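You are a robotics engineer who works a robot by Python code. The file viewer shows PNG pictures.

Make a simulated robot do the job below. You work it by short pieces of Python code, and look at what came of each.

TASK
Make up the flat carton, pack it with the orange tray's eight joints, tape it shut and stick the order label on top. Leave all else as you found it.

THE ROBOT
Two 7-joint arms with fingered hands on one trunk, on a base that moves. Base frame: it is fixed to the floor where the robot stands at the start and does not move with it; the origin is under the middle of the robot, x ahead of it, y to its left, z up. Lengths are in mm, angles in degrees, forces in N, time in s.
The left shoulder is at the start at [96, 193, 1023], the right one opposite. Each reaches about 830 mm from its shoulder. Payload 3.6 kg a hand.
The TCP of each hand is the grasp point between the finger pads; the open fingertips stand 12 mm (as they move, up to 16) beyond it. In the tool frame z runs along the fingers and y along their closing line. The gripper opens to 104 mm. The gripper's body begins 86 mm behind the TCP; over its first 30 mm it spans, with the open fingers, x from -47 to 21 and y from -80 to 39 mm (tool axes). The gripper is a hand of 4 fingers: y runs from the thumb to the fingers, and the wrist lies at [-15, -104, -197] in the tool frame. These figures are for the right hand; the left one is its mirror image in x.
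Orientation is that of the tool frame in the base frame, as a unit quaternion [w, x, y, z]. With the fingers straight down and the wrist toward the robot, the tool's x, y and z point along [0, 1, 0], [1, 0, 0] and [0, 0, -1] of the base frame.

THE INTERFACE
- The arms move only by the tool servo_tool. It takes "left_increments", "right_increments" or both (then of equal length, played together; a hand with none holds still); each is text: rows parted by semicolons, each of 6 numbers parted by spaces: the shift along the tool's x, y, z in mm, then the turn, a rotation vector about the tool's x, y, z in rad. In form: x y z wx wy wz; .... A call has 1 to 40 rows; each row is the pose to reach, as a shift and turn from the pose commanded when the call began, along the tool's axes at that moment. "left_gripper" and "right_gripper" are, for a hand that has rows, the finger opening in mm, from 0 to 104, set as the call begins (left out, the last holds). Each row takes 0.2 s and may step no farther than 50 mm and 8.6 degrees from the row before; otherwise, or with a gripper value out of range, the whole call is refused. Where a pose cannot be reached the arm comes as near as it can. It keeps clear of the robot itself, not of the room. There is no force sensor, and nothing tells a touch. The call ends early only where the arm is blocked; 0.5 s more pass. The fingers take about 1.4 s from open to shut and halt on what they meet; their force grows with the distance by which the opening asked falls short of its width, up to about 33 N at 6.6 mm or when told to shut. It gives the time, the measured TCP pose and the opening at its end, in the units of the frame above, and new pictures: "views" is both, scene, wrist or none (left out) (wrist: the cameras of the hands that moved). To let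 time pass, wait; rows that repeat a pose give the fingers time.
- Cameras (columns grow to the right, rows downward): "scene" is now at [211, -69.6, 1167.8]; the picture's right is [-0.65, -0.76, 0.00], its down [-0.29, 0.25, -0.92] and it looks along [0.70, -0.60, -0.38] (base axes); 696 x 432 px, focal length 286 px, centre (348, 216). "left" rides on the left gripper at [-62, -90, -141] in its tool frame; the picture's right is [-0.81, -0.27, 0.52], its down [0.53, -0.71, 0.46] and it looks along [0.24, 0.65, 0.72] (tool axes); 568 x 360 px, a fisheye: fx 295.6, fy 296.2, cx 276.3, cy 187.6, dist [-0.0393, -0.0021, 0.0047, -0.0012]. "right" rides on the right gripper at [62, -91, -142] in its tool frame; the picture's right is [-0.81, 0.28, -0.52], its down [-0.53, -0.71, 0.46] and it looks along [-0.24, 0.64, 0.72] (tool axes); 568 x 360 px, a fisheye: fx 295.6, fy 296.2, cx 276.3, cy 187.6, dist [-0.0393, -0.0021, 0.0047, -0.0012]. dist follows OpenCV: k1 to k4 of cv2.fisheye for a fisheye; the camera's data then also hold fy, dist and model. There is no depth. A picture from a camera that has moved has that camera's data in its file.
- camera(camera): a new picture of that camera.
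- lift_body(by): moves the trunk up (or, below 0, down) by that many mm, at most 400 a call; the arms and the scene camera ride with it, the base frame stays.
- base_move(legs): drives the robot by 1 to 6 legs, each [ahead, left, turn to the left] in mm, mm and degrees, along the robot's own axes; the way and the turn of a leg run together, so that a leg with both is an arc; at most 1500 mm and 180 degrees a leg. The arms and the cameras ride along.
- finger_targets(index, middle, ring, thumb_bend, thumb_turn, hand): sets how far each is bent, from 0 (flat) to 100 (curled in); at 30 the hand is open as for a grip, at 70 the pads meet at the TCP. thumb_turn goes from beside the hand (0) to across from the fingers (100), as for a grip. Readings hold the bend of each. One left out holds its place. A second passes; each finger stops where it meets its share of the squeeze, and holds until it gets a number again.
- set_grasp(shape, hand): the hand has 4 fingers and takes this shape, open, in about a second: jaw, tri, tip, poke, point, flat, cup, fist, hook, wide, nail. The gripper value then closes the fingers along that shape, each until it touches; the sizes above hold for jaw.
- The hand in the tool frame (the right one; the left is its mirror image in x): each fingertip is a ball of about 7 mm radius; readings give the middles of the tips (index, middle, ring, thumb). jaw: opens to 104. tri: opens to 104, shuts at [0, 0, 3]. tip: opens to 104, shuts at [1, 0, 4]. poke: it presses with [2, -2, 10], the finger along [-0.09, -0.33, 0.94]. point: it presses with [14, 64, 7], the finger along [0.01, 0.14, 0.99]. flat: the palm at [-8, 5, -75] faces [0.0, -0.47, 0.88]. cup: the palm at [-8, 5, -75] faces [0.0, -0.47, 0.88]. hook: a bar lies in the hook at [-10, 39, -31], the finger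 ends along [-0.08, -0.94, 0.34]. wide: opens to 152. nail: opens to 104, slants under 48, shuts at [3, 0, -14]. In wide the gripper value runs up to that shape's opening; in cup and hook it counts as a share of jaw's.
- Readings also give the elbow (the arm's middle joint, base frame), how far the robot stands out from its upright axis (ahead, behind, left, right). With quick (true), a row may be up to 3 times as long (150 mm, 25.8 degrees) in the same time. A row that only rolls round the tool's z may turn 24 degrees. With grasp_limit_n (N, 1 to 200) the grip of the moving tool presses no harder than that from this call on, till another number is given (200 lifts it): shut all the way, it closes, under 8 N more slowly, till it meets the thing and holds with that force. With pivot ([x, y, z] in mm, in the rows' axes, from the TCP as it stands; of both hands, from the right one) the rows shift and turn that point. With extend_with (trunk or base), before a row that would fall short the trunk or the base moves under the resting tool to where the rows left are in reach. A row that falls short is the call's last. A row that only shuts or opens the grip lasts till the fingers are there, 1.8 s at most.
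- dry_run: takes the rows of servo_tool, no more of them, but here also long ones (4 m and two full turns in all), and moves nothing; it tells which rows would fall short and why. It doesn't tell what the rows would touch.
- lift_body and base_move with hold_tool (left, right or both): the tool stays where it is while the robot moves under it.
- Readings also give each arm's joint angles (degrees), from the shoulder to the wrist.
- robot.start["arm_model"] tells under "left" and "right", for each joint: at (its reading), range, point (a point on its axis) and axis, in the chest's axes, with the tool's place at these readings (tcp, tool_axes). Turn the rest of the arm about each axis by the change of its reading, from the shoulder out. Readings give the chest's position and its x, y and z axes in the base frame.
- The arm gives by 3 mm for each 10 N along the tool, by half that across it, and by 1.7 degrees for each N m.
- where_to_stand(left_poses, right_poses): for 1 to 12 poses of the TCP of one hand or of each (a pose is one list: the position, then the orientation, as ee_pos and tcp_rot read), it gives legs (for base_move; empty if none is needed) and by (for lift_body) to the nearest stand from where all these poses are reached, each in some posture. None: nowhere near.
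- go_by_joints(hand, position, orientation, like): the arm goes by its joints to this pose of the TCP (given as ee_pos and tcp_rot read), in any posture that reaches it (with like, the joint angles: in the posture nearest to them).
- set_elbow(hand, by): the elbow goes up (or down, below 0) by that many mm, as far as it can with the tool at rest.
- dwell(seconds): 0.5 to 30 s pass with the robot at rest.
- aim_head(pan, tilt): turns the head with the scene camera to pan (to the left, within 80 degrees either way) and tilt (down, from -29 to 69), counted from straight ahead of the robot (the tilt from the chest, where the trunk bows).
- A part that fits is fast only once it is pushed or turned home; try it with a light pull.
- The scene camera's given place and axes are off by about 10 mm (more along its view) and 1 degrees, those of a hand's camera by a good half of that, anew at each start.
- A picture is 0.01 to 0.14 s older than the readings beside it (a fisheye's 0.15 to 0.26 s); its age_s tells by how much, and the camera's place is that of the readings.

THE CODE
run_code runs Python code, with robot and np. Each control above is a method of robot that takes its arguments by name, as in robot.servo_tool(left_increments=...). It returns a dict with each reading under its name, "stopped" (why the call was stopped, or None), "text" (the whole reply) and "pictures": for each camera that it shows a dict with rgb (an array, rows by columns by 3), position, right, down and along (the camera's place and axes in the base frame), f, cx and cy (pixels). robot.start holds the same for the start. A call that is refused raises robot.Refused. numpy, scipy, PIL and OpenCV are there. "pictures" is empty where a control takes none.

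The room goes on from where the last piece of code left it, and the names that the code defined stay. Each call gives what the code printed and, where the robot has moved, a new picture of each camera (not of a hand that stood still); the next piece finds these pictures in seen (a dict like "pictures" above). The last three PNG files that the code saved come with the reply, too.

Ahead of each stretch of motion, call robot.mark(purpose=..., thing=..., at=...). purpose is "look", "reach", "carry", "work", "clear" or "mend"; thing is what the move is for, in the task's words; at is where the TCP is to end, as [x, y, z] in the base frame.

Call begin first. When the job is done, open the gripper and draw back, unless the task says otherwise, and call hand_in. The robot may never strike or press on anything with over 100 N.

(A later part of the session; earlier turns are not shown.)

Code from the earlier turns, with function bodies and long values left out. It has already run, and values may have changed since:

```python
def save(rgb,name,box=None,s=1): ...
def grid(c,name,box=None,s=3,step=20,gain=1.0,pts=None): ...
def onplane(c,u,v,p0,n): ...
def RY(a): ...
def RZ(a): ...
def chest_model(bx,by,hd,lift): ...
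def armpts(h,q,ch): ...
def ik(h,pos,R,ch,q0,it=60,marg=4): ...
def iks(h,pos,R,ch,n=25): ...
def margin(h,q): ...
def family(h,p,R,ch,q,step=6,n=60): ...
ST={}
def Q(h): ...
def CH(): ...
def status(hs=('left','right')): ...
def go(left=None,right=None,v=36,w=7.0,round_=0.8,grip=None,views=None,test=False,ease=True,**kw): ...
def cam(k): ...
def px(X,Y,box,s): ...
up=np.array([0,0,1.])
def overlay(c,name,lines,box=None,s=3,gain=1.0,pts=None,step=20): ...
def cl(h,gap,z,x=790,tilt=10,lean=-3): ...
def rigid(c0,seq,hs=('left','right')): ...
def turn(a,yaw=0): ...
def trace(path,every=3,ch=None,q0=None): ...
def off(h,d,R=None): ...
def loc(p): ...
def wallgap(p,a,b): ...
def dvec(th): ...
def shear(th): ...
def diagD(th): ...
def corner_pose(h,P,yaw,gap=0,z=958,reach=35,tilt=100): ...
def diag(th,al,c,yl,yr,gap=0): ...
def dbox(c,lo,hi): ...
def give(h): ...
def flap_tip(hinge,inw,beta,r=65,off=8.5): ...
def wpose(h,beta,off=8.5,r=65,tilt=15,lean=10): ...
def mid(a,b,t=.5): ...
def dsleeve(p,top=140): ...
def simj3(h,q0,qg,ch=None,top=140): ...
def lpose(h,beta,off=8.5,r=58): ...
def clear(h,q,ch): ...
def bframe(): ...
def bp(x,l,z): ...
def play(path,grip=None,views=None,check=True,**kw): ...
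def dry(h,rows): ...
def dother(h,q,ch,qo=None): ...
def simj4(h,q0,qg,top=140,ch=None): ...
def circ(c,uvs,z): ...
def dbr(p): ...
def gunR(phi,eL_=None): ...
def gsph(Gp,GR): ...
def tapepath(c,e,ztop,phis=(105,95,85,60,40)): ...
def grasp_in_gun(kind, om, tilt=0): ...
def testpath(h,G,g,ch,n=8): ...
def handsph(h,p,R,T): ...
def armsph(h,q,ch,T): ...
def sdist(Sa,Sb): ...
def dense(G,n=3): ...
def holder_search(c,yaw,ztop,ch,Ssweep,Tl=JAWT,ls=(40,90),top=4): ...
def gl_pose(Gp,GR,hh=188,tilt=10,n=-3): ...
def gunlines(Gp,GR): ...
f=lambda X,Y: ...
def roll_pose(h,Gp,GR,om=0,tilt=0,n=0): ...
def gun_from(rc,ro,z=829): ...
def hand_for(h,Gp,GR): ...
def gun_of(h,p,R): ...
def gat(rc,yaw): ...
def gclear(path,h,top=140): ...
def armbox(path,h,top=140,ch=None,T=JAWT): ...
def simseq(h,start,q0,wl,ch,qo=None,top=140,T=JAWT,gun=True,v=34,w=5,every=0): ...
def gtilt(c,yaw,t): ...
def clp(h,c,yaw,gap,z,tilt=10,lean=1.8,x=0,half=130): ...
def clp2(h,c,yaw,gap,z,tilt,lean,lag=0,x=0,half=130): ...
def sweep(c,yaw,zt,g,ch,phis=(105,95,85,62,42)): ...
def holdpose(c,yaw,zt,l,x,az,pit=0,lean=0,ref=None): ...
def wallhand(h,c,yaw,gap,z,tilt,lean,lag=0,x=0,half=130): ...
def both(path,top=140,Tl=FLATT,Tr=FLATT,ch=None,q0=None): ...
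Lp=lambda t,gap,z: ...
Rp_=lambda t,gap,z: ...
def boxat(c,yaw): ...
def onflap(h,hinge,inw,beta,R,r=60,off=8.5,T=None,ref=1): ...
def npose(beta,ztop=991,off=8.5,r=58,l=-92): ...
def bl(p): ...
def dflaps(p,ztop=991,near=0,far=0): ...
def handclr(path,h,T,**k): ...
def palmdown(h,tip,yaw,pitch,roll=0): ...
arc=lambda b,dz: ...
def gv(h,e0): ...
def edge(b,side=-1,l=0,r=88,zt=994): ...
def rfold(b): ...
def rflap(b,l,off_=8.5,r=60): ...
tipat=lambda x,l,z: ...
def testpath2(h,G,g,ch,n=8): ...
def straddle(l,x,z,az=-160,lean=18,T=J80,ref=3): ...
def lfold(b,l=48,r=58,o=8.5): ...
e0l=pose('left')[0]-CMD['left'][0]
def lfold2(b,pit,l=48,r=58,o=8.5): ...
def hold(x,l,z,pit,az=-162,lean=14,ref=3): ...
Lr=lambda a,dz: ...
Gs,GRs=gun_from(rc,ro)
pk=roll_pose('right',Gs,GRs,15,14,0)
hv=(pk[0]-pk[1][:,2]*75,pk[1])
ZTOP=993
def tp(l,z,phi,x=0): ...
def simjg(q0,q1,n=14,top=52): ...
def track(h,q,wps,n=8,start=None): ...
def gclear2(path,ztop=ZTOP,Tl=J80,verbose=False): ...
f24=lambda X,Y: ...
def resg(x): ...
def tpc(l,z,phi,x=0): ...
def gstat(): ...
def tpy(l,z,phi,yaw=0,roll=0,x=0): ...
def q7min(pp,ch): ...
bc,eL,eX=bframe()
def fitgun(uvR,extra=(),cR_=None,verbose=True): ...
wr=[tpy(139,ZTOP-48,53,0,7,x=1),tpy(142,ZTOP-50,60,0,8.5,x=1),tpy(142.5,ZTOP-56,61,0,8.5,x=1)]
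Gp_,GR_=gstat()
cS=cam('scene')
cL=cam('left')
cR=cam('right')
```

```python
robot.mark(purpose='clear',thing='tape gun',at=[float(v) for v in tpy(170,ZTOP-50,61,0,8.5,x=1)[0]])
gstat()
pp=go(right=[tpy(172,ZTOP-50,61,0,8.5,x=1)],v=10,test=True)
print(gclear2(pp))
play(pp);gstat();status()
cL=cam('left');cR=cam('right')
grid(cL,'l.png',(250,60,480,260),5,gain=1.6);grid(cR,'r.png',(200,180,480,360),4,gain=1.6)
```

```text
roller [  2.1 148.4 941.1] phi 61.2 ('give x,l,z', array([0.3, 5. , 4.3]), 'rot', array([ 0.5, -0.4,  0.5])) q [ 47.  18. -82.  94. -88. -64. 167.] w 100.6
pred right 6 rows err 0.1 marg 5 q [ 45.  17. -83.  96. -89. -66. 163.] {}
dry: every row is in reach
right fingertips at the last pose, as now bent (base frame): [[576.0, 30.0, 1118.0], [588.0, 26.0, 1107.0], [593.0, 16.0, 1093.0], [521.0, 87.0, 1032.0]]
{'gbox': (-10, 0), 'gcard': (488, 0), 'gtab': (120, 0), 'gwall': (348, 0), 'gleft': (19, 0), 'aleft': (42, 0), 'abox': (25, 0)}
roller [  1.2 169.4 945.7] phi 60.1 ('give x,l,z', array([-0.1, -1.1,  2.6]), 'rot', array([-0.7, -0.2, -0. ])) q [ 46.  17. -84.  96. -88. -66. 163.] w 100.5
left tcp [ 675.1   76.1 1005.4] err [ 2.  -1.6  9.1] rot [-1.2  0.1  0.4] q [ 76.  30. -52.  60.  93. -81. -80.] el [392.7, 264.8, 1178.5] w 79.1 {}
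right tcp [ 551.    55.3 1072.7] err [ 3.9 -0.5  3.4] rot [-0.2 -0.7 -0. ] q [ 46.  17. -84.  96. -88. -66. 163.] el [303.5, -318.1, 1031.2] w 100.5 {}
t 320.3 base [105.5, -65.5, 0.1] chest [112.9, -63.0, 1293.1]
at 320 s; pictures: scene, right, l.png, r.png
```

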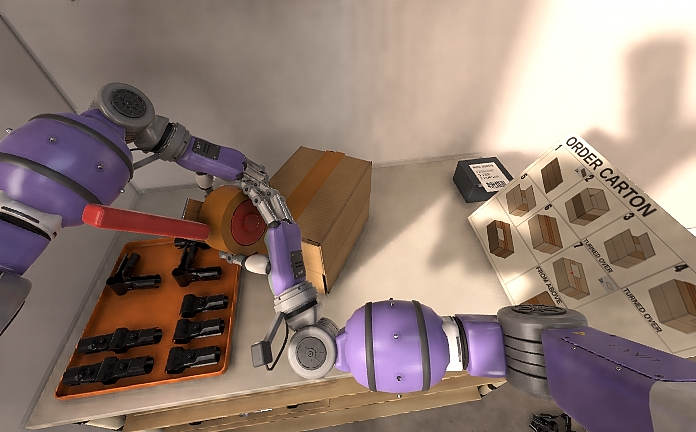

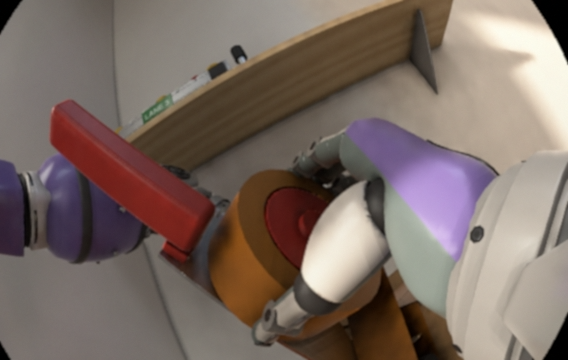

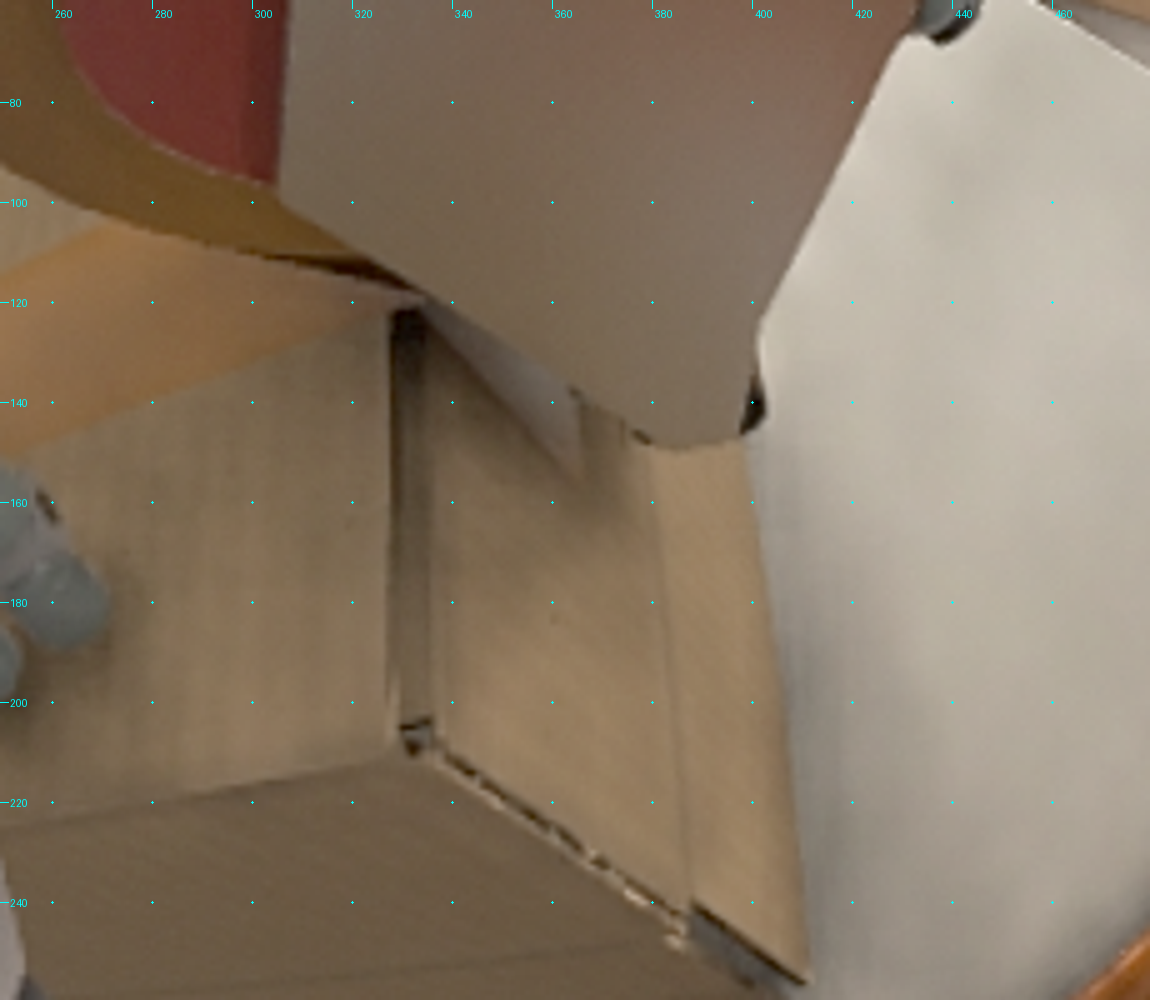

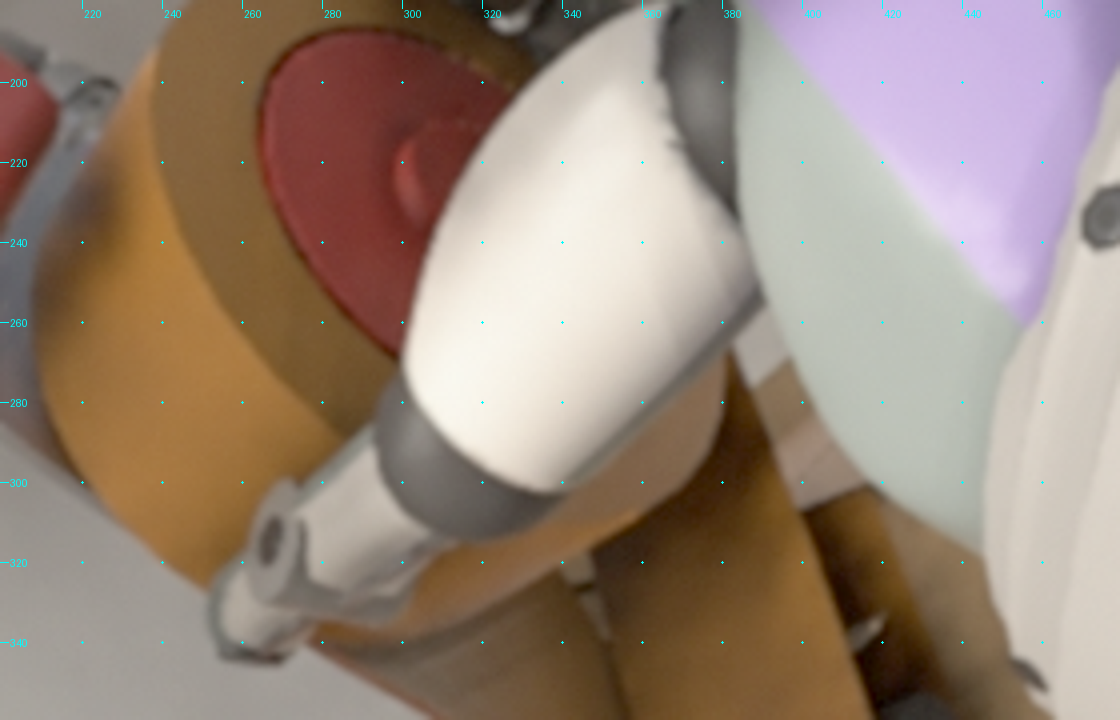

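```python
box=(250,60,480,260)
for X,Y in [(582,478),(428,305),(578,400),(400,745),(690,930),(805,983)]:
    u,v=px(X,Y,box,5)
    print((X,Y),bl(onplane(cL,u,v,bp(0,131.5,0),eL)),bl(onplane(cL,u,v,bp(24,0,0),eX)),bl(onplane(cL,u,v,bp(91,0,0),eX)))
grid(cL,'l.png',(310,100,410,180),11,gain=1.8,step=10)
print(Gs,GRs,pk,hv)
```

```text
(582, 478) [ 23. 132. 935.] [ 24. 132. 937.] [  91.  174. 1038.]
(428, 305) [ 22. 131. 990.] [ 24. 133. 992.] [  91.  174. 1065.]
(578, 400) [  6. 132. 935.] [ 24. 142. 959.] [  91.  179. 1049.]
(400, 745) [ 94. 132. 997.] [ 24.  41. 844.] [ 91. 128. 991.]
(690, 930) [ 92. 132. 889.] [ 24.  45. 634.] [ 91. 130. 884.]
(805, 983) [ 86. 132. 803.] [ 24.  59. 517.] [ 91. 137. 825.]
[ 416.3 -347.   829. ] [[ 1.   0.1  0. ]
 [-0.1  1.  -0. ]
 [-0.   0.   1. ]] (array([ 476.8, -236. ,  830.9]), array([[-0.2,  1. ,  0.2],
       [ 1. ,  0.2,  0. ],
       [ 0. ,  0.2, -1. ]])) (array([ 459. , -239.4,  903.7]), array([[-0.2,  1. ,  0.2],
       [ 1. ,  0.2,  0. ],
       [ 0. ,  0.2, -1. ]]))
at 320 s; pictures: l.png
```

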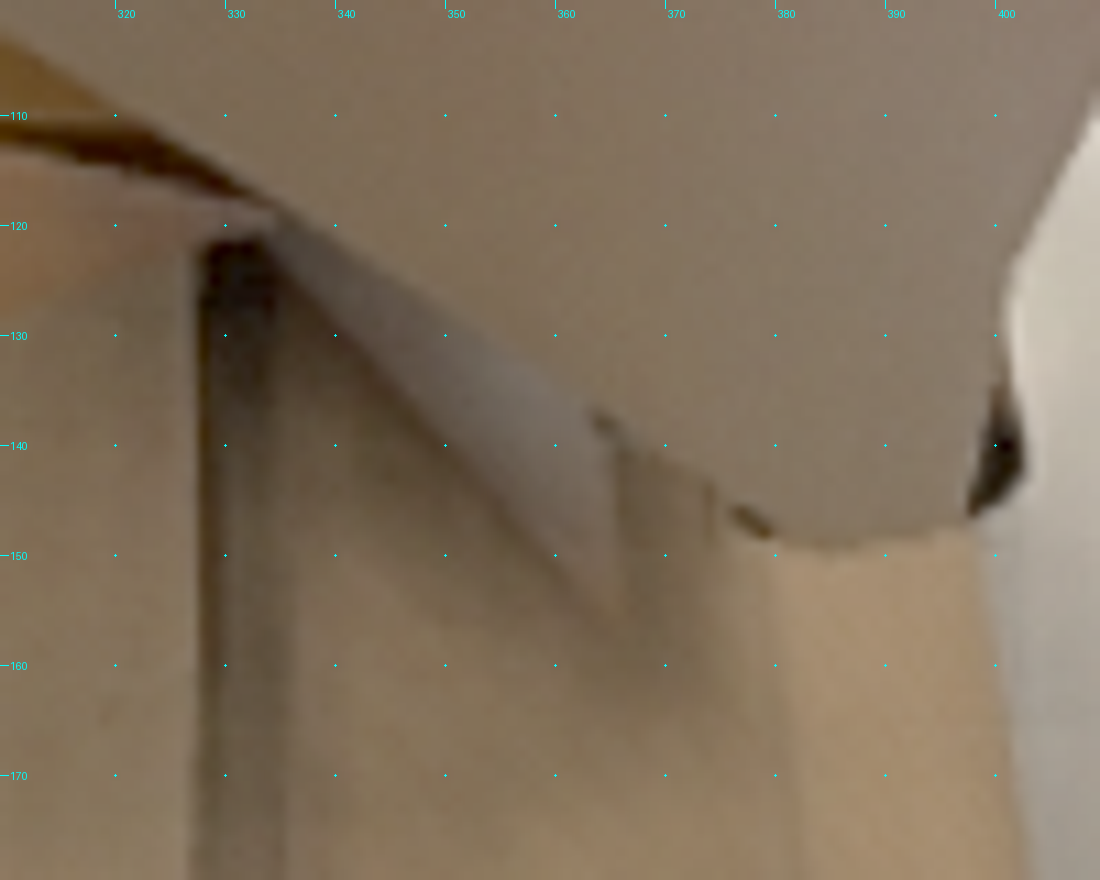

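```python
def tpath(c,yaw,zt):
    e=RZ(yaw)@np.array([0,1,0.]);P=lambda l,z:np.array([c[0],c[1],0])+l*e+z*up
    K=[(P(-143,zt-48),106),(P(-143,zt+3),100),(P(-122,zt+11),93),(P(0,zt+11),80),(P(122,zt+11),63),(P(143,zt-5),46),(P(143,zt-52),44),(P(146,zt-54),62)]
    return [(p,gunR(f,e)) for p,f in K]
def gin(h,om,tilt=15):
    return roll_pose(h,np.zeros(3),np.eye(3),om,tilt,1)
import time;t0=time.time()
res=[]
for yaw in (20,38,56):
  for om in (-35,-15,5):
    for lift in (170,):
      for c in ((660,-63),):
        o=testpath2('right',tpath(c,yaw,903),gin('right',om),chest_model(105.5,-65.5,0,lift),n=5)
        if o: b=o[0];print(yaw,om,lift,c,round(b[0]),'marg',round(b[1]),'err',round(b[2],1),{k:v for k,v in b[3].items() if v<60},np.round(b[4][0]),np.round(b[4][12]))
print(time.time()-t0)
```

```text
20 -35 170 (660, -63) -59 marg 1 err 17.2 {'tray': 25} [ 43.   1.  -4. 105. 163.  77. -33.] [  70.  -22. -100.   59.  139.  114.   -0.]
20 -15 170 (660, -63) -122 marg 1 err 19.9 {'table': 18, 'tray': -25} [ 47.  22. -33. 103. -25. -77. 171.] [  55.  -22.  -83.   49.  -82. -105.  163.]
20 5 170 (660, -63) -64 marg 1 err 3.3 {'table': -15, 'tray': -50} [ 35.   1. -13.  97. 122.  53. -26.] [ 57. -22. -90.  42.  93. 104. -22.]
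38 -35 170 (660, -63) 55 marg 8 err 0.3 {} [ 53.  11. -11.  90.   6. -67. 140.] [ 40.  -8. -76.  88. -84. -90. 164.]
38 -15 170 (660, -63) 46 marg 9 err 0.2 {'table': 28, 'tray': 40} [ 48.  11. -16.  91. -13. -53. 142.] [  34.   -7.  -69.   81. -105.  -79.  163.]
38 5 170 (660, -63) -472 marg 1 err 83.3 {'table': -58, 'tray': -10} [  96.   36. -109.   87.  -15.  -69. -145.] [  63.  -22. -122.   33.  -64. -114. -171.]
56 -35 170 (660, -63) -81 marg 1 err 24.6 {} [ 113.   30. -121.   69.   51.  -18. -171.] [  81.    7. -121.  111.  -47. -114. -171.]
56 -15 170 (660, -63) 48 marg 5 err 0.3 {'table': 42} [ 74.  31. -59.  74.  11. -34. 162.] [ 49.  16. -91. 103. -88. -84. 166.]
56 5 170 (660, -63) -345 marg 1 err 60.7 {'table': -44} [ 112.   20. -144.   71.  -18.  -50. -112.] [  83.    3. -136.   85.  -68. -114. -171.]
5.375627279281616
at 320 s; pictures: none, as the robot has not moved
```

```python
t0=time.time()
for yaw in (-60,-40,-20,0):
  for om in (-50,-25,0,25,60,120,160,200):
    for lift in (170,):
      for c in ((640,-63),):
        o=testpath2('left',tpath(c,yaw,903),gin('left',om),chest_model(105.5,-65.5,0,lift),n=4)
        if o and o[0][0]>-40: b=o[0];print(yaw,om,lift,c,round(b[0]),'marg',round(b[1]),'err',round(b[2],1),{k:v for k,v in b[3].items() if v<60},np.round(b[4][0]),np.round(b[4][12]))
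print(time.time()-t0)
for yaw in (30,38,46):
  for om in (-28,-18):
    for lift in (120,170,220):
      for c in ((620,-63),(680,-63),(650,-130)):
        o=testpath2('right',tpath(c,yaw,903),gin('right',om),chest_model(105.5,-65.5,0,lift),n=4)
        if o and o[0][0]>30: b=o[0];print(yaw,om,lift,c,round(b[0]),'marg',round(b[1]),'err',round(b[2],1),{k:v for k,v in b[3].items() if v<60},np.round(b[4][0]),np.round(b[4][12]))
print(time.time()-t0)
```

```text
-60 120 170 (640, -63) 25 marg 37 err 0.1 {'table': -24, 'tray': 0} [ 45.  20. -88.  88.  48.  77. -13.] [ 63.  29. -62.  74. 105.  37.  27.]
-60 160 170 (640, -63) 43 marg 2 err 0.3 {'table': 46} [  31.   17.  -82.  102. -109.  -72.  170.] [ 64.  31. -49.  89.   5. -40. 154.]
-60 200 170 (640, -63) 52 marg 7 err 0.5 {} [ 14.  10. -69. 120. -81. -62. 160.] [ 65.   6.  -6.  77.  28. -79. 120.]
-40 60 170 (640, -63) -10 marg 26 err 0.5 {'table': -42, 'tray': -58} [ 46.  17. -68.  85.   4.  48. -29.] [ 61.  16. -50.  34.  40.  78.  32.]
-40 120 170 (640, -63) 12 marg 24 err 0.1 {'table': -36, 'tray': 2} [ 42.   1. -82.  70.  52.  81. -28.] [ 48.  25. -46.  88. 111.  51.   0.]
-40 160 170 (640, -63) 42 marg 8 err 0.2 {'table': 27, 'tray': 49} [  30.   -9.  -74.   76. -113.  -83.  164.] [ 42.  11. -20. 102. -19. -57. 142.]
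-40 200 170 (640, -63) 45 marg 3 err 0.4 {} [ 34. -12. -80.  91. -78. -95. 169.] [ 53.   2.  -2.  98.  11. -85. 136.]
-20 -50 170 (640, -63) 49 marg 8 err 0.5 {'lwall': 59, 'tray': 35} [ 126.   -7. -123.  105.   38.  -44.  -45.] [ 110.   49. -132.   72.   38.   62.  -49.]
-20 -25 170 (640, -63) -8 marg 6 err 0.5 {'table': 26, 'tray': -18} [  42.   -5.  -45.  107.   24.  -67. -129.] [  50.   14.   13.   61.  112.  -88. -166.]
-20 0 170 (640, -63) 9 marg 29 err 0.1 {'table': -5, 'tray': -40} [  47.    9.  -54.  104. -135.   35.   62.] [ 47.  18.  -2.  54. -35.  80.  13.]
-20 25 170 (640, -63) -9 marg 38 err 0.1 {'table': -34, 'tray': -58} [ 53.  15. -68.  95. -19.   6. -30.] [ 48.  26. -35.  55.  17.  75.   2.]
-20 60 170 (640, -63) -10 marg 30 err 0.4 {'table': -42, 'tray': -58} [ 52.   7. -76.  75.  36.  45. -64.] [ 50.  28. -57.  66.  63.  78.  -4.]
0 -50 170 (640, -63) 35 marg 1 err 0.4 {'tray': 35} [  78.  -11.  -74.   81. -163.   78.   90.] [  34.   -5.   32.  107. -105.   89.   22.]
0 -25 170 (640, -63) 24 marg 22 err 0.4 {'lwall': 32, 'sill': -3, 'table': 26, 'tray': -18} [ 95.   1. -98.  91.  17. -50. -45.] [ 28.  49. -27.  97.   1.  37. -29.]
0 0 170 (640, -63) 8 marg 29 err 0.3 {'sill': 47, 'table': -5, 'tray': -40} [ 70.   6. -79.  91.  -9. -33. -41.] [ 25.  33. -19.  89.   4.  50. -22.]
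0 25 170 (640, -63) -17 marg 21 err 0.1 {'table': -34, 'tray': -58} [ 46.  -2. -54.  83. -53.  -3. -14.] [ 23.   7.   1.  83. -12.  59.  -1.]
0 60 170 (640, -63) -18 marg 17 err 0.4 {'table': -42, 'tray': -50} [ 63.  -6. -88.  55.  69.  59. -88.] [ 50.  32. -71.  81.  79.  96. -35.]
21.23464274406433
30 -28 120 (620, -63) 41 marg 1 err 0.2 {'table': 41, 'tray': 42} [ 52.  25. -23. 115.  -1. -83. 160.] [  58.  -14.  -91.   86.  -77. -113.  153.]
30 -28 120 (680, -63) 31 marg 8 err 0.3 {'table': 34, 'tray': 17} [ 57.  11. -13. 100.  -6. -76. 146.] [  57.  -15.  -80.   79.  -79. -101.  157.]
30 -28 120 (650, -130) 61 marg 16 err 0.3 {'table': 30, 'tray': 59} [ 51.  12.  -1. 107.  -0. -75. 135.] [ 44.  -4. -74.  98. -89. -94. 150.]
30 -28 170 (650, -130) 58 marg 10 err 0.3 {'table': 55, 'tray': 59} [ 45.  21. -10.  99.   1. -66. 147.] [ 39.  -4. -73.  88. -89. -93. 161.]
30 -28 220 (650, -130) 35 marg 1 err 1.5 {'table': 57} [ 46.  34. -31.  90.   3. -56. 169.] [ 34.  -6. -72.  76. -90. -92. 171.]
30 -18 120 (620, -63) 45 marg 9 err 0.3 {'table': 31, 'tray': 28} [ 45.  11. -14. 115. -17. -75. 143.] [ 46. -13. -81.  84. -96. -98. 149.]
30 -18 170 (650, -130) 52 marg 11 err 0.3 {'table': 31, 'tray': 52} [ 41.  14.  -6. 100. -10. -58. 140.] [  31.   -6.  -64.   85. -106.  -81.  161.]
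30 -18 220 (620, -63) 35 marg 5 err 0.3 {'table': 43, 'tray': 28} [ 33.  12. -17.  97. 157.  57. -25.] [ 30. -18. -69.  58.  74.  92.  -7.]
30 -18 220 (650, -130) 31 marg 1 err 0.4 {'table': 31, 'tray': 52} [ 36.  -1.   8.  90. -14. -45. 124.] [  30.   -7.  -66.   72. -104.  -86.  171.]
38 -28 120 (620, -63) 54 marg 14 err 0.3 {'table': 28} [ 51.  10.  -9. 109.  -0. -76. 136.] [ 45.  -7. -84.  99. -88. -96. 150.]
38 -28 120 (680, -63) 57 marg 15 err 0.2 {'table': 29, 'tray': 44} [ 60.  10. -12.  93.   1. -70. 138.] [ 50.  -7. -78.  93. -82. -92. 154.]
38 -28 120 (650, -130) 55 marg 13 err 0.3 {'table': 30} [ 55.   6.   6. 100.   4. -72. 119.] [ 29.  -0. -64. 109. -97. -74. 151.]
38 -28 170 (680, -63) 55 marg 8 err 0.3 {'table': 54, 'tray': 44} [ 55.  13. -17.  85.   1. -60. 143.] [ 42.  -8. -75.  83. -87. -87. 164.]
38 -28 170 (650, -130) 61 marg 11 err 0.3 {} [ 50.  24. -14.  92.  11. -59. 142.] [ 34.   4. -73. 100. -90. -85. 161.]
38 -28 220 (620, -63) 40 marg 1 err 0.5 {} [ 39.  13. -14.  92.  -2. -56. 144.] [ 30.  -8. -78.  77. -93. -90. 171.]
38 -18 120 (680, -63) 57 marg 15 err 0.2 {'table': 28, 'tray': 32} [ 58.  11. -14.  94.  -7. -63. 137.] [ 46.  -6. -75.  90. -93. -84. 152.]
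38 -18 120 (650, -130) 63 marg 15 err 0.3 {'table': 34} [ 51.  14.  -3. 101.   1. -63. 127.] [  31.    3.  -65.  107. -103.  -72.  151.]
38 -18 170 (620, -63) 61 marg 11 err 0.3 {'table': 57, 'tray': 59} [ 42.  12. -14. 101. -10. -59. 141.] [  30.   -7.  -72.   86. -106.  -82.  160.]
38 -18 170 (680, -63) 44 marg 8 err 0.2 {'table': 29, 'tray': 32} [ 52.  11. -16.  85.  -9. -53. 142.] [  37.   -8.  -69.   79. -100.  -80.  164.]
38 -18 170 (650, -130) 59 marg 11 err 0.3 {'table': 39} [ 51.  32. -28.  93.   2. -53. 156.] [ 40.   7. -78.  96. -93. -88. 160.]
38 -18 220 (650, -130) 41 marg 1 err 0.2 {'table': 40} [ 47.  30. -30.  83.  -3. -44. 160.] [ 31.   4. -73.  83. -99. -84. 171.]
46 -28 120 (680, -63) 62 marg 18 err 0.2 {'table': 28} [ 67.  17. -20.  85.  13. -63. 137.] [ 51.   2. -82. 105. -78. -89. 154.]
46 -28 120 (650, -130) 51 marg 8 err 0.4 {'table': 37} [ 60.  21. -10.  92.  20. -65. 128.] [ 36.  12. -73. 119. -88. -78. 151.]
46 -28 170 (680, -63) 56 marg 9 err 0.2 {'table': 59} [ 59.  10. -14.  77.   9. -55. 130.] [ 31.  -2. -67.  95. -94. -71. 163.]
46 -28 170 (650, -130) 57 marg 9 err 0.3 {} [ 54.  23. -15.  84.  20. -55. 131.] [ 23.  10. -64. 109. -96. -68. 163.]
46 -28 220 (620, -63) 41 marg 1 err 0.3 {} [ 51.  27. -37.  85.  11. -49. 156.] [ 33.   2. -84.  89. -89. -89. 171.]
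46 -18 120 (620, -63) 57 marg 14 err 0.3 {'table': 30} [ 51.   9. -10. 103.   0. -64. 126.] [  30.    2.  -73.  107. -104.  -72.  151.]
46 -18 170 (620, -63) 61 marg 11 err 0.3 {} [ 54.  29. -36.  95.   1. -53. 157.] [ 40.   5. -87.  97. -93. -89. 159.]
46 -18 170 (680, -63) 49 marg 8 err 0.2 {'table': 34} [ 64.  25. -39.  78.   4. -46. 155.] [ 47.   4. -84.  91. -87. -86. 164.]
46 -18 170 (650, -130) 55 marg 8 err 0.3 {'table': 49} [ 54.  30. -26.  86.  11. -45. 143.] [  28.   13.  -68.  105. -101.  -71.  164.]
46 -18 220 (620, -63) 42 marg 1 err 0.2 {} [ 49.  26. -37.  85.  -3. -44. 159.] [  30.    2.  -80.   85. -100.  -84.  170.]
55.30417275428772
at 320 s; pictures: none, as the robot has not moved
```

```python
def relhand(h,tilt,lean,lag,x,z,gap=1,half=130):
    # hand pose in a frame at the box centre (x across, y along, z up)
    p,R=wallhand(h,(0,0),0,gap,z,tilt,lean,lag,x,half);return p,R
def turnseq(c0,y0,c1,y1,z0,z1,n=9,up_=52):
    out=[]
    for t in np.linspace(0,1,n):
        a=90*t;c=np.array(c0)*(1-t)+np.array(c1)*t;z=z0*(1-t)+z1*t+up_*min(1,np.sin(np.pi*t)*1.25)
        out.append((np.r_[c,z],RZ(y0*(1-t)+y1*t)@RY(a)))
    return out
def evalpath(h,poses,ch,n=5,k0=0,skip=()):
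    out=[]
    for q0_ in iks(h,*poses[k0],ch,n):
      for q in family(h,*poses[k0],ch,q0_,step=20,n=8):
        if any(np.linalg.norm(q-o[4][k0])<25 for o in out): continue
        res={};mm=999;em=0;W={}
        for rg_ in (range(k0,-1,-1),range(k0,len(poses))):
            qq=q.copy()
            for i in rg_:
                qq,e=ik(h,*poses[i],ch,qq,it=30,marg=1);res[i]=qq;mm=min(mm,margin(h,qq));em=max(em,e)
                for k,v in clear(h,qq,ch).items():
                    if k not in skip: W[k]=min(W.get(k,999),v[0])
        out.append((min(mm,25)*2+min(min(W.values()),40)-em*5,mm,em,W,res))
    out.sort(key=lambda t:-t[0]);return out
def prb(tag,o,k=1):
    if not o: print(tag,'none');return
    for b in o[:k]: print(tag,round(b[0]),'marg',round(b[1]),'err',round(b[2],1),{k:v for k,v in b[3].items() if v<60},np.round(b[4][0]),np.round(b[4][len(b[4])-1]))
t0=time.time()
for lift in (170,260):
  ch_=chest_model(105.5,-65.5,0,lift)
  for h in('left','right'):
    for tl_ in (55,70,85,100):
        S_=turnseq(bc[:2],55.9,(650,-80),15,897,892)
        g=relhand(h,tl_,6,0,0,40)
        prb((lift,h,tl_),evalpath(h,[(c+R@g[0],R@g[1]) for c,R in S_],ch_))
print(time.time()-t0)
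```

```text
(170, 'left', 55) -165 marg 1 err 41.4 {} [  44.   -4.  -55.  116.  -47. -108.  166.] [  95.    9.  -25.   23.   65. -110.  129.]
(170, 'left', 70) 48 marg 5 err 0.4 {} [ 125.  -18. -136.  107. -123.  108.   84.] [ 117.   27. -114.   55.  -41.   72.  -48.]
(170, 'left', 85) none
(170, 'left', 100) -196 marg 1 err 44.0 {'table': 22} [ 48.  -0. -78.  81. 104. 107.   0.] [ 61. -22.  10.  98. 163. 114. -78.]
(170, 'right', 55) -404 marg 1 err 89.1 {} [ 96.   7.  41.  12.  22. -98.  11.] [ 105.   -1.   25.    3.    2. -105.   97.]
(170, 'right', 70) none
(170, 'right', 85) none
(170, 'right', 100) none
(260, 'left', 55) -226 marg 1 err 53.7 {} [ 13. -19. -34. 103. -65. -71. 163.] [ 88.   4.   2.   3.  32. -98. 114.]
(260, 'left', 70) 40 marg 1 err 0.4 {} [ 100.  -17. -142.   90. -136.  106.   80.] [  95.   14. -113.   27.  -38.   76.  -63.]
(260, 'left', 85) -128 marg 1 err 33.9 {} [ 53.  -1. -94.  74. 139. 113.  24.] [ 65. -22.  38.  68. 163. 107. -85.]
(260, 'left', 100) -160 marg 1 err 36.8 {'table': 22} [ 33. -11. -62.  51.  91.  94.  21.] [ 57. -22.  23.  79. 163. 105. -85.]
(260, 'right', 55) none
(260, 'right', 70) none
(260, 'right', 85) none
(260, 'right', 100) none
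6.490996599197388
at 320 s; pictures: none, as the robot has not moved
```

```python
A=armpts('right',Q('right'),CH());print(np.linalg.norm(A[3]-A[2]),np.linalg.norm(A[4]-A[3]),A[2],armpts('left',Q('left'),CH())[2])
for lift in (0,60,120,170,260):
    ch_=chest_model(105.5,-65.5,0,lift);sh=armpts('right',Q('right'),ch_)[2]
    print(lift,np.round(sh),[(tl_,round(np.linalg.norm((lambda p,R:p+R@np.array([-15,-104,-197]))(*wallhand('right',bc[:2],55.9,1,940,tl_,4))-sh))) for tl_ in (0,20,38,55,70,85,100)])
print({k:v for k,v in ST.items() if 'stand' in k or 'out' in k})
print(ST.keys())
```

```text
313.3498119915798 289.4665094747325 [ 132.4 -255.6 1288.5] [ 132.4  129.6 1288.6]
0 [ 202. -256. 1023.] [(0, 691), (20, 632), (38, 583), (55, 548), (70, 529), (85, 524), (100, 535)]
60 [ 187. -256. 1084.] [(0, 692), (20, 634), (38, 589), (55, 559), (70, 547), (85, 550), (100, 567)]
120 [ 172. -256. 1146.] [(0, 700), (20, 643), (38, 601), (55, 577), (70, 572), (85, 582), (100, 605)]
170 [ 158. -256. 1197.] [(0, 710), (20, 654), (38, 616), (55, 597), (70, 597), (85, 612), (100, 640)]
260 [ 135. -256. 1289.] [(0, 739), (20, 686), (38, 654), (55, 643), (70, 651), (85, 674), (100, 708)]
{'stands out': [614.0, 260.0, 402.0, 315.0], "right joints allow a turn about the tool's z of": [150.0, -230.0], "left joints allow a turn about the tool's z of": [40.0, -110.0], 'left hand out of reach, approached as far as the arm can': 'row 19 (row 19: joint 7 at its end (1 is at the shoulder); short by 4.0 mm and 8.0 degrees)'}
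dict_keys(['stopped', 'text', 'time_s', 'left_ee_pos', 'left_tcp_rot', 'left_grip_width', 'left_shape', 'left_bend', 'left_fingertips', 'left_joint angles', 'left_elbow', 'right_ee_pos', 'right_tcp_rot', 'right_grip_width', 'right_shape', 'right_bend', 'right_fingertips', 'right_joint angles', 'right_elbow', 'trunk travel left (down, up)', 'robot x, y, heading', 'stands out', 'chest position', 'chest axes', 'head pan, tilt', 'stopped in leg 1', "right joints allow a turn about the tool's z of", "left joints allow a turn about the tool's z of", 'stopped in row 8 (left hand)', 'left hand out of reach, approached as far as the arm can'])
at 320 s; pictures: none, as the robot has not moved
```

```python
t0=time.time()
for lift in (0,60,110):
  ch_=chest_model(105.5,-65.5,0,lift)
  for h in('left','right'):
    for tl_ in (60,70,80,92):
        S_=turnseq(bc[:2],55.9,(610,-80),12,897,892)
        g=relhand(h,tl_,4,0,0,40)
        prb((lift,h,tl_),evalpath(h,[(c+R@g[0],R@g[1]) for c,R in S_],ch_))
print(time.time()-t0)
```

```text
(0, 'left', 60) 46 marg 4 err 0.3 {} [ 163.    0. -106.  124. -105.  111.   69.] [136.  33. -85.  64. -49.  99. -28.]
(0, 'left', 70) none
(0, 'left', 80) -944 marg 1 err 177.5 {'table': -58} [ 63. -15. -62. 120. 102. 110. -45.] [ 76. -22.  -1. 115. 163. 114. -66.]
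(0, 'left', 92) -804 marg 1 err 149.5 {'table': -58} [ 42. -19. -56. 116.  84.  83. -42.] [ 69. -22.  -8. 127. 163. 114. -66.]
(0, 'right', 60) -39 marg 1 err 16.2 {} [ 127.   43.  -83.   64.  -33.   71. -144.] [ 146.    5. -146.   23.   -5.  114.  -76.]
(0, 'right', 70) 56 marg 9 err 0.4 {'card': 43} [ 120.   47.  -79.   69.  -27.   65. -155.] [ 146.   17. -112.   40.  -36.  106.  -68.]
(0, 'right', 80) 40 marg 15 err 0.5 {'card': 13} [  99.   43.  -49.   70.  -40.   67. -156.] [139.  30. -86.  63. -58. 100. -56.]
(0, 'right', 92) 19 marg 14 err 0.5 {'card': -5, 'table': -6} [ 83.  30. -20.  69. 126. -75.  21.] [ 124.   36.  -59.   82.  102. -101.  132.]
(60, 'left', 60) none
(60, 'left', 70) 48 marg 5 err 0.4 {} [ 153.  -13. -122.  119. -110.  110.   78.] [ 136.   38. -102.   77.  -48.   80.  -34.]
(60, 'left', 80) -507 marg 1 err 100.3 {'table': -7} [ 45. -14. -58. 115. -81. -97. 145.] [  95.   26.  -31.   90.   82. -114.  160.]
(60, 'left', 92) -466 marg 1 err 91.7 {'table': -9, 'tray': 54} [ 48.  -7. -64. 109. -85. -98. 150.] [  90.   27.  -28.  105.   73. -114.  162.]
(60, 'right', 60) -54 marg 1 err 19.3 {} [  91.   15.   -3.   58.   80. -103.   42.] [ 130.    4. -136.   13.  163. -114.  101.]
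(60, 'right', 70) 57 marg 9 err 0.3 {} [ 109.   42.  -79.   61.  -26.   66. -163.] [ 135.   15. -114.   36.  -37.  102.  -73.]
(60, 'right', 80) 61 marg 11 err 0.3 {'card': 40} [  85.   32.  -32.   61.  -55.   76. -159.] [119.  28. -68.  61. -75. 104. -57.]
(60, 'right', 92) 64 marg 25 err 0.4 {'card': 16} [ 81.  31. -32.  56. 136. -75.   6.] [119.  39. -72.  82. 105. -90. 127.]
(110, 'left', 60) -625 marg 1 err 133.3 {'table': 43} [ 42. -17. -49. 119. 115. 102. -34.] [138. -13. 146.  56.  63.  97. -92.]
(110, 'left', 70) -567 marg 1 err 121.7 {} [ 139.  -15. -127.  114.   63. -111. -100.] [  99.   43.  -61.   96.   98.  -89. -171.]
(110, 'left', 80) -338 marg 1 err 76.0 {'table': 42} [ 27. -19. -49. 109. -89. -79. 153.] [  83.   22.  -26.   88.   72. -114.  153.]
(110, 'left', 92) -293 marg 1 err 66.9 {'table': 41} [  22.  -19.  -45.  101. -105.  -70.  163.] [  77.   22.  -23.  103.   63. -114.  153.]
(110, 'right', 60) -99 marg 5 err 29.8 {} [ 100.   33.  -66.   49.  -46.   76. -154.] [118.  10. -90.  23. -59. 110. -71.]
(110, 'right', 70) 55 marg 8 err 0.3 {} [  91.   34.  -55.   50.  -46.   74. -162.] [118.  11. -90.  24. -62. 107. -76.]
(110, 'right', 80) 77 marg 19 err 0.3 {} [ 83.  30. -41.  48. 132. -77.   9.] [114.  27. -78.  57. 109. -96. 117.]
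(110, 'right', 92) 81 marg 22 err 0.4 {'card': 43} [ 78.  21. -22.  38. 125. -85.  -2.] [102.  35. -59.  79.  93. -93. 124.]
9.57616138458252
at 320 s; pictures: none, as the robot has not moved
```

```python
t0=time.time()
for lift in (110,150):
  ch_=chest_model(105.5,-65.5,0,lift)
  for h,lns,tls in(('left',(15,28,40),(60,75,90)),('right',(4,),(75,85))):
   for ln in lns:
    for tl_ in tls:
        S_=turnseq(bc[:2],55.9,(610,-80),12,897,892)
        g=relhand(h,tl_,ln,0,0,40)
        prb((lift,h,ln,tl_),evalpath(h,[(c+R@g[0],R@g[1]) for c,R in S_],ch_,n=6))
print(time.time()-t0)
```

```text
(110, 'left', 15, 60) -242 marg 1 err 56.8 {'table': 43, 'tray': 58} [ 31. -19. -48. 124. -71. -87. 152.] [  89.   21.  -27.   65.   80. -114.  158.]
(110, 'left', 15, 75) -325 marg 1 err 73.3 {'table': 42} [ 24. -19. -48. 114. -89. -75. 162.] [  82.   21.  -23.   86.   70. -114.  161.]
(110, 'left', 15, 90) -404 marg 1 err 89.2 {'table': 42} [ 30. -12. -52. 101.  81.  81.  -8.] [ 61. -22.   3. 111. 163. 114. -65.]
(110, 'left', 28, 60) -180 marg 1 err 39.5 {'table': 42, 'tray': 16} [ 31. -10. -53. 127. -71. -85. 168.] [  82.   20.  -16.   74.   72. -114.  169.]
(110, 'left', 28, 75) -411 marg 1 err 90.6 {'table': 43} [ 18. -19. -47. 114.  83.  66.  -2.] [ 87. -22.  38.  76. 163. 114. -64.]
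(110, 'left', 28, 90) -309 marg 1 err 70.2 {'table': 43} [ 19. -21. -42.  99.  62.  67.  13.] [ 62. -22.   5. 111. 163. 114. -55.]
(110, 'left', 40, 60) -466 marg 1 err 101.6 {'table': 42} [  9. -20. -45. 129.  95.  53.  -1.] [142. -22. 131.  83.  88.  91. -84.]
(110, 'left', 40, 75) -88 marg 1 err 19.3 {'table': 18, 'tray': 6} [  34.   -4.  -59.  114.  -90.  -87. -168.] [  86.   39.  -41.   97.   79.  -92. -170.]
(110, 'left', 40, 90) -110 marg 1 err 23.6 {'table': 17, 'tray': 6} [  56.    1.  -77.   97.  -85. -113. -163.] [  92.   41.  -52.  109.   69.  -92. -162.]
(110, 'right', 4, 75) -454 marg 1 err 99.2 {} [ 115.   35. -120.   50.   17.   68.  168.] [ 130.   18. -121.   45.  146.  -89.  103.]
(110, 'right', 4, 85) 87 marg 24 err 0.2 {'card': 53} [ 81.  29. -39.  45. 135. -78.   3.] [113.  32. -78.  67. 107. -91. 120.]
(150, 'left', 15, 60) -143 marg 1 err 37.0 {} [ 21. -20. -44. 119. -72. -77. 158.] [  82.   16.  -21.   59.   70. -114.  150.]
(150, 'left', 15, 75) -405 marg 1 err 89.4 {} [ 18. -18. -45. 108.  89.  71. -10.] [110. -22.  90.  56. 114. 114. -94.]
(150, 'left', 15, 90) -313 marg 1 err 71.0 {'table': 58} [ 18. -19. -42.  94.  69.  69.   3.] [ 60. -22.   9. 102. 163. 114. -69.]
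(150, 'left', 28, 60) 40 marg 1 err 0.4 {} [ 135.  -17. -136.  122. -127.  110.  113.] [ 124.   37. -120.   70.  -33.   63.  -32.]
(150, 'left', 28, 75) -204 marg 1 err 49.2 {'table': 58, 'tray': 44} [  51.    5.  -76.  108.  -67. -110. -168.] [  91.   46.  -62.   96.   85.  -77. -171.]
(150, 'left', 28, 90) -16 marg 1 err 11.6 {'table': 44, 'tray': 44} [  34.   -6.  -58.   92.  -97.  -91. -166.] [ 123.   46. -105.  104.   90.  -56. -171.]
(150, 'left', 40, 60) -194 marg 1 err 47.2 {'tray': 47} [  34.    6.  -62.  123.  -71.  -89. -164.] [  74.   40.  -35.   85.   86.  -88. -171.]
(150, 'left', 40, 75) 37 marg 1 err 1.0 {'table': 59, 'tray': 48} [  27.   -4.  -56.  107.  -92.  -82. -160.] [  97.   47.  -70.   94.   90.  -72. -171.]
(150, 'left', 40, 90) 11 marg 1 err 5.9 {'table': 38, 'tray': 44} [  51.    0.  -78.   89.  -82. -113. -154.] [  73.   31.  -36.  106.   55.  -99. -171.]
(150, 'right', 4, 75) 41 marg 1 err 0.2 {} [ 103.   -2.  116.   35.  -38. -107.  -19.] [ 124.  -13.  133.   37. -112.  -98.   70.]
(150, 'right', 4, 85) -361 marg 1 err 80.5 {} [ 85.  21. -49.  20. -39.  86. 170.] [ 128.   27. -123.   63.  140.  -70.  104.]
13.564881801605225
at 320 s; pictures: none, as the robot has not moved
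```

```python
t0=time.time()
def inbox(c,yaw,g,z=897): return (np.r_[c,z]+RZ(yaw)@g[0],RZ(yaw)@g[1])
def follow(h,poses,q,ch,n=3,tag='',skip=()):
    W={};mm=(999,);em=0;qs=[]
    for i,pp_ in enumerate(dense(poses,n)):
        q,e=ik(h,*pp_,ch,q,it=30,marg=1);em=max(em,e);mm=min(mm,(round(margin(h,q)),i));qs.append(q)
        for k,v in clear(h,q,ch).items():
            if k not in skip and v[0]<W.get(k,(999,))[0]: W[k]=(v[0],v[1],i)
    print(tag,h,'marg',mm,'err',round(em,1),{k:v for k,v in W.items() if v[0]<60},np.round(qs[0]),np.round(q));return q,qs
c1=np.array([640,-75.])
for lift in (110,150):
  ch_=chest_model(105.5,-65.5,0,lift)
  for y1 in (0,12):
   for tl_ in (75,85):
    for h in ('left','right'):
        S_=turnseq(c1,y1,c1,y1,897,892);g=relhand(h,tl_,5,0,0,40)
        prb((lift,y1,h,tl_),evalpath(h,[(c+R@g[0],R@g[1]) for c,R in S_],ch_,n=6),2)
print(time.time()-t0)
```

```text
(110, 0, 'left', 75) none
(110, 0, 'right', 75) none
(110, 0, 'left', 85) 11 marg 1 err 6.1 {'tray': 56} [ 16.  32. -20. 138.  -4. -28. 126.] [  91.   19.  -32.   72.   70. -111.  133.]
(110, 0, 'left', 85) -9 marg 1 err 6.1 {'sill': 20, 'tray': 57} [ 24.  45. -31. 138. -24. -32. 154.] [  97.   26.  -47.   72.   83. -101.  136.]
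(110, 0, 'right', 85) 13 marg 1 err 5.7 {'card': 44, 'table': 40} [ 11.  21.  -7. 138.  26. -29.  92.] [  90.   19.  -27.   72.   66. -114.  130.]
(110, 0, 'right', 85) -5 marg 1 err 5.7 {'table': 22} [ 13. -19.  13. 138.  51. -58.  43.] [  90.   19.  -27.   72.   66. -114.  130.]
(110, 12, 'left', 75) none
(110, 12, 'right', 75) 18 marg 1 err 2.3 {'table': 28} [ 26.   6.  12. 133.  57. -68.  67.] [ 115.    3.  -42.   11.   68. -110.   97.]
(110, 12, 'right', 75) 18 marg 1 err 2.4 {'table': 28} [  26.    6.   12.  133. -123.   68. -114.] [ 115.    3.  -42.   11. -112.  110.  -83.]
(110, 12, 'left', 85) none
(110, 12, 'right', 85) 33 marg 1 err 0.4 {'table': 33} [  19.    5.   11.  129. -113.   54. -130.] [  98.   14.  -31.   55. -114.  113.  -67.]
(110, 12, 'right', 85) 25 marg 2 err 0.4 {'card': 23} [  17.   29.   -2.  129. -115.   30. -115.] [  98.   14.  -31.   55. -114.  113.  -67.]
(150, 0, 'left', 75) 47 marg 4 err 0.4 {'sill': 47} [ 20.  40. -26. 136.   0. -36. 135.] [  95.   14.  -41.   45.   74. -106.  123.]
(150, 0, 'left', 75) 40 marg 1 err 0.4 {'tray': 43} [ 11.   4.  -3. 136.  32. -48.  78.] [  92.    9.  -25.   45.   59. -112.  120.]
(150, 0, 'right', 75) 43 marg 2 err 0.3 {'card': 42} [  13.   30.  -12.  136. -160.   36.  -70.] [  93.   13.  -29.   44. -117.  112.  -61.]
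(150, 0, 'right', 75) 40 marg 1 err 0.5 {} [  12.  -12.   11.  136. -138.   61. -122.] [  93.   12.  -27.   44. -119.  113.  -61.]
(150, 0, 'left', 85) 47 marg 4 err 0.3 {'tray': 57} [ 11.  30. -20. 130.  -5. -20. 123.] [  85.   18.  -32.   68.   66. -106.  129.]
(150, 0, 'left', 85) 41 marg 1 err 0.2 {'tray': 48} [  6.   7.  -6. 130.  40. -28.  65.] [  82.   11.  -19.   68.   53. -114.  124.]
(150, 0, 'right', 85) 41 marg 1 err 0.2 {} [  7.  22.  -9. 130.  28. -20.  88.] [  82.   14.  -19.   68.   55. -114.  123.]
(150, 0, 'right', 85) 41 marg 1 err 0.2 {} [  5.   8.  -1. 130.  48. -30.  59.] [  82.   14.  -19.   68.   55. -114.  123.]
(150, 12, 'left', 75) -9 marg 1 err 10.3 {'sill': 46} [ 40.  46. -59. 140. -32. -63. 170.] [  88.   24.  -42.   67.   80. -102.  144.]
(150, 12, 'left', 75) -9 marg 1 err 10.3 {} [ 24.  35. -41. 140. -28. -54. 152.] [  82.   15.  -23.   67.   63. -112.  140.]
(150, 12, 'right', 75) -18 marg 4 err 13.1 {'card': 45} [  18.   29.   -2.  126. -120.   40. -106.] [ 102.    7.  -37.   25. -116.  109.  -78.]
(150, 12, 'right', 75) -23 marg 6 err 12.6 {'card': 28} [ 19.  38.  -9. 126.  57. -32.  83.] [ 102.    8.  -42.   27.   69. -108.  103.]
(150, 12, 'left', 85) -13 marg 1 err 10.9 {} [ 16.  31. -38. 133. -48. -41. 159.] [  75.   16.  -20.   83.   57. -112.  142.]
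(150, 12, 'left', 85) -13 marg 1 err 10.9 {'tray': 47} [  6.  16. -25. 133. -33. -28. 134.] [  75.   14.  -18.   83.   54. -114.  140.]
(150, 12, 'right', 85) 50 marg 6 err 0.2 {'card': 47} [  14.   27.   -4.  121. -105.   26. -129.] [  92.   12.  -30.   49. -119.  109.  -73.]
(150, 12, 'right', 85) 45 marg 8 err 0.2 {'card': 31} [  18.   44.  -18.  121. -115.    9. -109.] [  93.   14.  -35.   49. -114.  107.  -72.]
13.180907487869263
at 320 s; pictures: none, as the robot has not moved
```

```python
t0=time.time()
for lift in (150,220):
  ch_=chest_model(105.5,-65.5,0,lift)
  for cx0,cx1,y0_,y1_ in ((700,670,0,0),(670,630,0,0),(690,620,0,25)):
   for tl_,xo,zo in ((90,30,35),(97,30,55),(82,40,20)):
    for h in (('left',) if y1_==0 else ('left','right')):
        S_=turnseq((cx0,-75),y0_,(cx1,-75),y1_,897,892);g=relhand(h,tl_,5,0,xo,zo)
        prb((lift,cx0,cx1,y1_,h,tl_),evalpath(h,[(c+R@g[0],R@g[1]) for c,R in S_],ch_,n=6),1)
print(time.time()-t0)
```

```text
(150, 700, 670, 0, 'left', 90) 56 marg 21 err 0.3 {'sill': 59, 'table': 55, 'tray': 15} [ 28.  27. -25. 110. -12. -11. 132.] [ 88.  23. -46.  66.  74. -92. 127.]
(150, 700, 670, 0, 'left', 97) 44 marg 22 err 0.5 {'sill': 59, 'table': 43, 'tray': 3} [ 26.  22. -21. 108. -21.  -3. 134.] [ 87.  26. -49.  71.  73. -86. 127.]
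(150, 700, 670, 0, 'left', 82) 77 marg 20 err 0.3 {'sill': 43, 'tray': 38} [ 37.  37. -37. 112. -15. -21. 151.] [ 95.  23. -61.  56.  89. -90. 125.]
(150, 670, 630, 0, 'left', 90) -214 marg 1 err 47.8 {'lwall': 52, 'sill': 52, 'tray': 23} [  82.   52. -105.  116.  121.   55.   37.] [ 132.   30. -130.   81.  136.  -48.  121.]
(150, 670, 630, 0, 'left', 97) 36 marg 15 err 0.1 {'sill': 33, 'table': 46, 'tray': 6} [ 20.  23. -21. 113. -39.  -4. 151.] [ 86.  33. -55.  85.  77. -83. 135.]
(150, 670, 630, 0, 'left', 82) 60 marg 13 err 0.4 {'tray': 36} [ 26.  31. -26. 117.   1. -21. 126.] [  81.   23.  -38.   73.   73. -102.  132.]
(150, 690, 620, 25, 'left', 90) 31 marg 9 err 0.5 {'table': 56, 'tray': 16} [ 27.  29. -27. 112. -22. -12. 143.] [  62.   24.  -25.  108.   54. -106.  163.]
(150, 690, 620, 25, 'right', 90) 58 marg 10 err 0.4 {'card': 44, 'table': 53} [  22.   24.  -17.  112. -152.   10.  -90.] [  89.   14.  -38.   53. -113.  105.  -83.]
(150, 690, 620, 25, 'left', 97) 21 marg 10 err 0.2 {'table': 43, 'tray': 3} [ 24.  23. -22. 110. -35.  -4. 148.] [  62.   26.  -28.  110.   49. -102.  162.]
(150, 690, 620, 25, 'right', 97) 66 marg 18 err 0.4 {'card': 31, 'table': 44} [ 23.  24. -18. 110.  19.  -1.  95.] [ 89.  19. -43.  59.  73. -97.  97.]
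(150, 690, 620, 25, 'left', 82) 44 marg 3 err 0.4 {'sill': 46, 'tray': 40} [ 36.  39. -38. 114. -18. -22. 154.] [ 69.  34. -37. 103.  70. -94. 169.]
(150, 690, 620, 25, 'right', 82) 49 marg 9 err 0.4 {'card': 32} [ 26.  27. -19. 114.  23. -20. 102.] [  96.   11.  -46.   38.   73. -106.   94.]
(220, 700, 670, 0, 'left', 90) 71 marg 29 err 0.5 {'tray': 23} [ 22.  20. -24.  94.  -4.   3. 118.] [ 78.  18. -45.  53.  68. -86. 117.]
(220, 700, 670, 0, 'left', 97) 59 marg 28 err 0.3 {'table': 51, 'tray': 11} [ 22.  18. -23.  91.   6.  11. 104.] [ 71.  14. -31.  59.  54. -87. 113.]
(220, 700, 670, 0, 'left', 82) 86 marg 24 err 0.3 {'tray': 44} [ 26.  24. -28.  96.  10.  -7. 114.] [ 81.  11. -40.  37.  66. -91. 111.]
(220, 670, 630, 0, 'left', 90) 72 marg 25 err 0.2 {'sill': 54, 'tray': 23} [ 16.  20. -21.  99. -22.   3. 134.] [ 76.  27. -54.  71.  77. -82. 127.]
(220, 670, 630, 0, 'left', 97) 59 marg 25 err 0.3 {'table': 51, 'tray': 11} [ 16.  17. -20.  96.  -5.  11. 112.] [ 66.  21. -36.  75.  59. -87. 122.]
(220, 670, 630, 0, 'left', 82) 84 marg 23 err 0.4 {'tray': 44} [ 20.  26. -27. 102.  -2.  -8. 124.] [ 74.  21. -45.  60.  73. -92. 123.]
(220, 690, 620, 25, 'left', 90) 33 marg 6 err 0.4 {'tray': 23} [ 20.  21. -24.  96.   5.   3. 110.] [  45.    4.   -6.  100.   28. -109.  138.]
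(220, 690, 620, 25, 'right', 90) 88 marg 25 err 0.3 {'card': 55} [ 20.  25. -24.  96.  15.   4. 103.] [ 88.  12. -58.  33.  81. -90.  85.]
(220, 690, 620, 25, 'left', 97) 49 marg 19 err 0.2 {'table': 51, 'tray': 11} [ 18.  13. -16.  93. -27.  12. 132.] [ 49.  22. -26. 102.  41. -94. 153.]
(220, 690, 620, 25, 'right', 97) 81 marg 22 err 0.3 {'table': 51} [  24.   29.  -33.   93. -133.  -17. -107.] [  78.    9.  -29.   42. -124.   93.  -97.]
(220, 690, 620, 25, 'left', 82) 66 marg 14 err 0.4 {'tray': 44} [ 24.  26. -28.  98.  -1.  -7. 125.] [  50.   18.  -20.   94.   50. -101.  152.]
(220, 690, 620, 25, 'right', 82) -25 marg 1 err 13.5 {} [ 21. -17.  20.  98.  62. -48.  19.] [ 94.  -2.   4.   3.  17. -94.  73.]
22.695452451705933
at 320 s; pictures: none, as the robot has not moved
```

```python
t0=time.time()
for yaw in (5,15,24):
  for om in (-30,-15):
    for lift in (100,150):
      for c,by_ in (((650,-150),-65.5),((650,-130),20),((610,-130),20),((690,-130),60)):
        o=testpath2('right',tpath(c,yaw,903),gin('right',om),chest_model(105.5,by_,0,lift),n=4)
        if o and o[0][0]>35: b=o[0];print(yaw,om,lift,c,by_,round(b[0]),'marg',round(b[1]),'err',round(b[2],1),{k:v for k,v in b[3].items() if v<60},np.round(b[4][0]),np.round(b[4][12]))
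print(time.time()-t0)
```

```text
15 -30 100 (690, -130) 60 44 marg 18 err 0.3 {'table': 8, 'tray': 10} [ 56.  14.  16. 104.  -2. -79. 130.] [ 50.  -1. -57.  98. -86. -93. 148.]
15 -30 150 (650, -130) 20 37 marg 13 err 0.4 {'table': 48, 'tray': 12} [ 40.  14.  10. 110.  -4. -75. 140.] [ 41.  -7. -61.  87. -92. -96. 157.]
15 -30 150 (610, -130) 20 45 marg 11 err 0.5 {'table': 54, 'tray': 26} [ 33.  14.  12. 119.  -3. -77. 139.] [ 35.  -6. -63.  93. -97. -97. 155.]
24 -30 150 (650, -150) -65.5 65 marg 13 err 0.4 {'table': 54, 'tray': 44} [ 44.  14.   1. 107.  -3. -74. 141.] [ 41.  -8. -69.  88. -90. -95. 157.]
24 -30 150 (610, -130) 20 53 marg 8 err 0.5 {'tray': 57} [ 38.  16.  13. 112.   6. -73. 131.] [  26.    0.  -61.  105. -100.  -85.  155.]
24 -30 150 (690, -130) 60 49 marg 14 err 0.3 {'table': 45, 'tray': 22} [ 52.  17.  13.  89.   7. -65. 125.] [ 29.   0. -47. 102. -95. -73. 158.]
24 -15 100 (610, -130) 20 36 marg 4 err 0.5 {'table': 30, 'tray': 43} [ 40.  15.  12. 120.  -3. -70. 126.] [  30.    3.  -62.  111. -108.  -79.  143.]
24 -15 150 (650, -130) 20 45 marg 15 err 0.3 {'table': 21, 'tray': 17} [ 39.  17.   6. 103.  -7. -58. 133.] [  26.   -1.  -52.   96. -111.  -74.  157.]
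24 -15 150 (610, -130) 20 51 marg 11 err 0.3 {'table': 30, 'tray': 43} [ 32.  17.   8. 112.  -6. -60. 133.] [  20.    0.  -54.  101. -115.  -75.  156.]
21.955326318740845
at 320 s; pictures: none, as the robot has not moved
```

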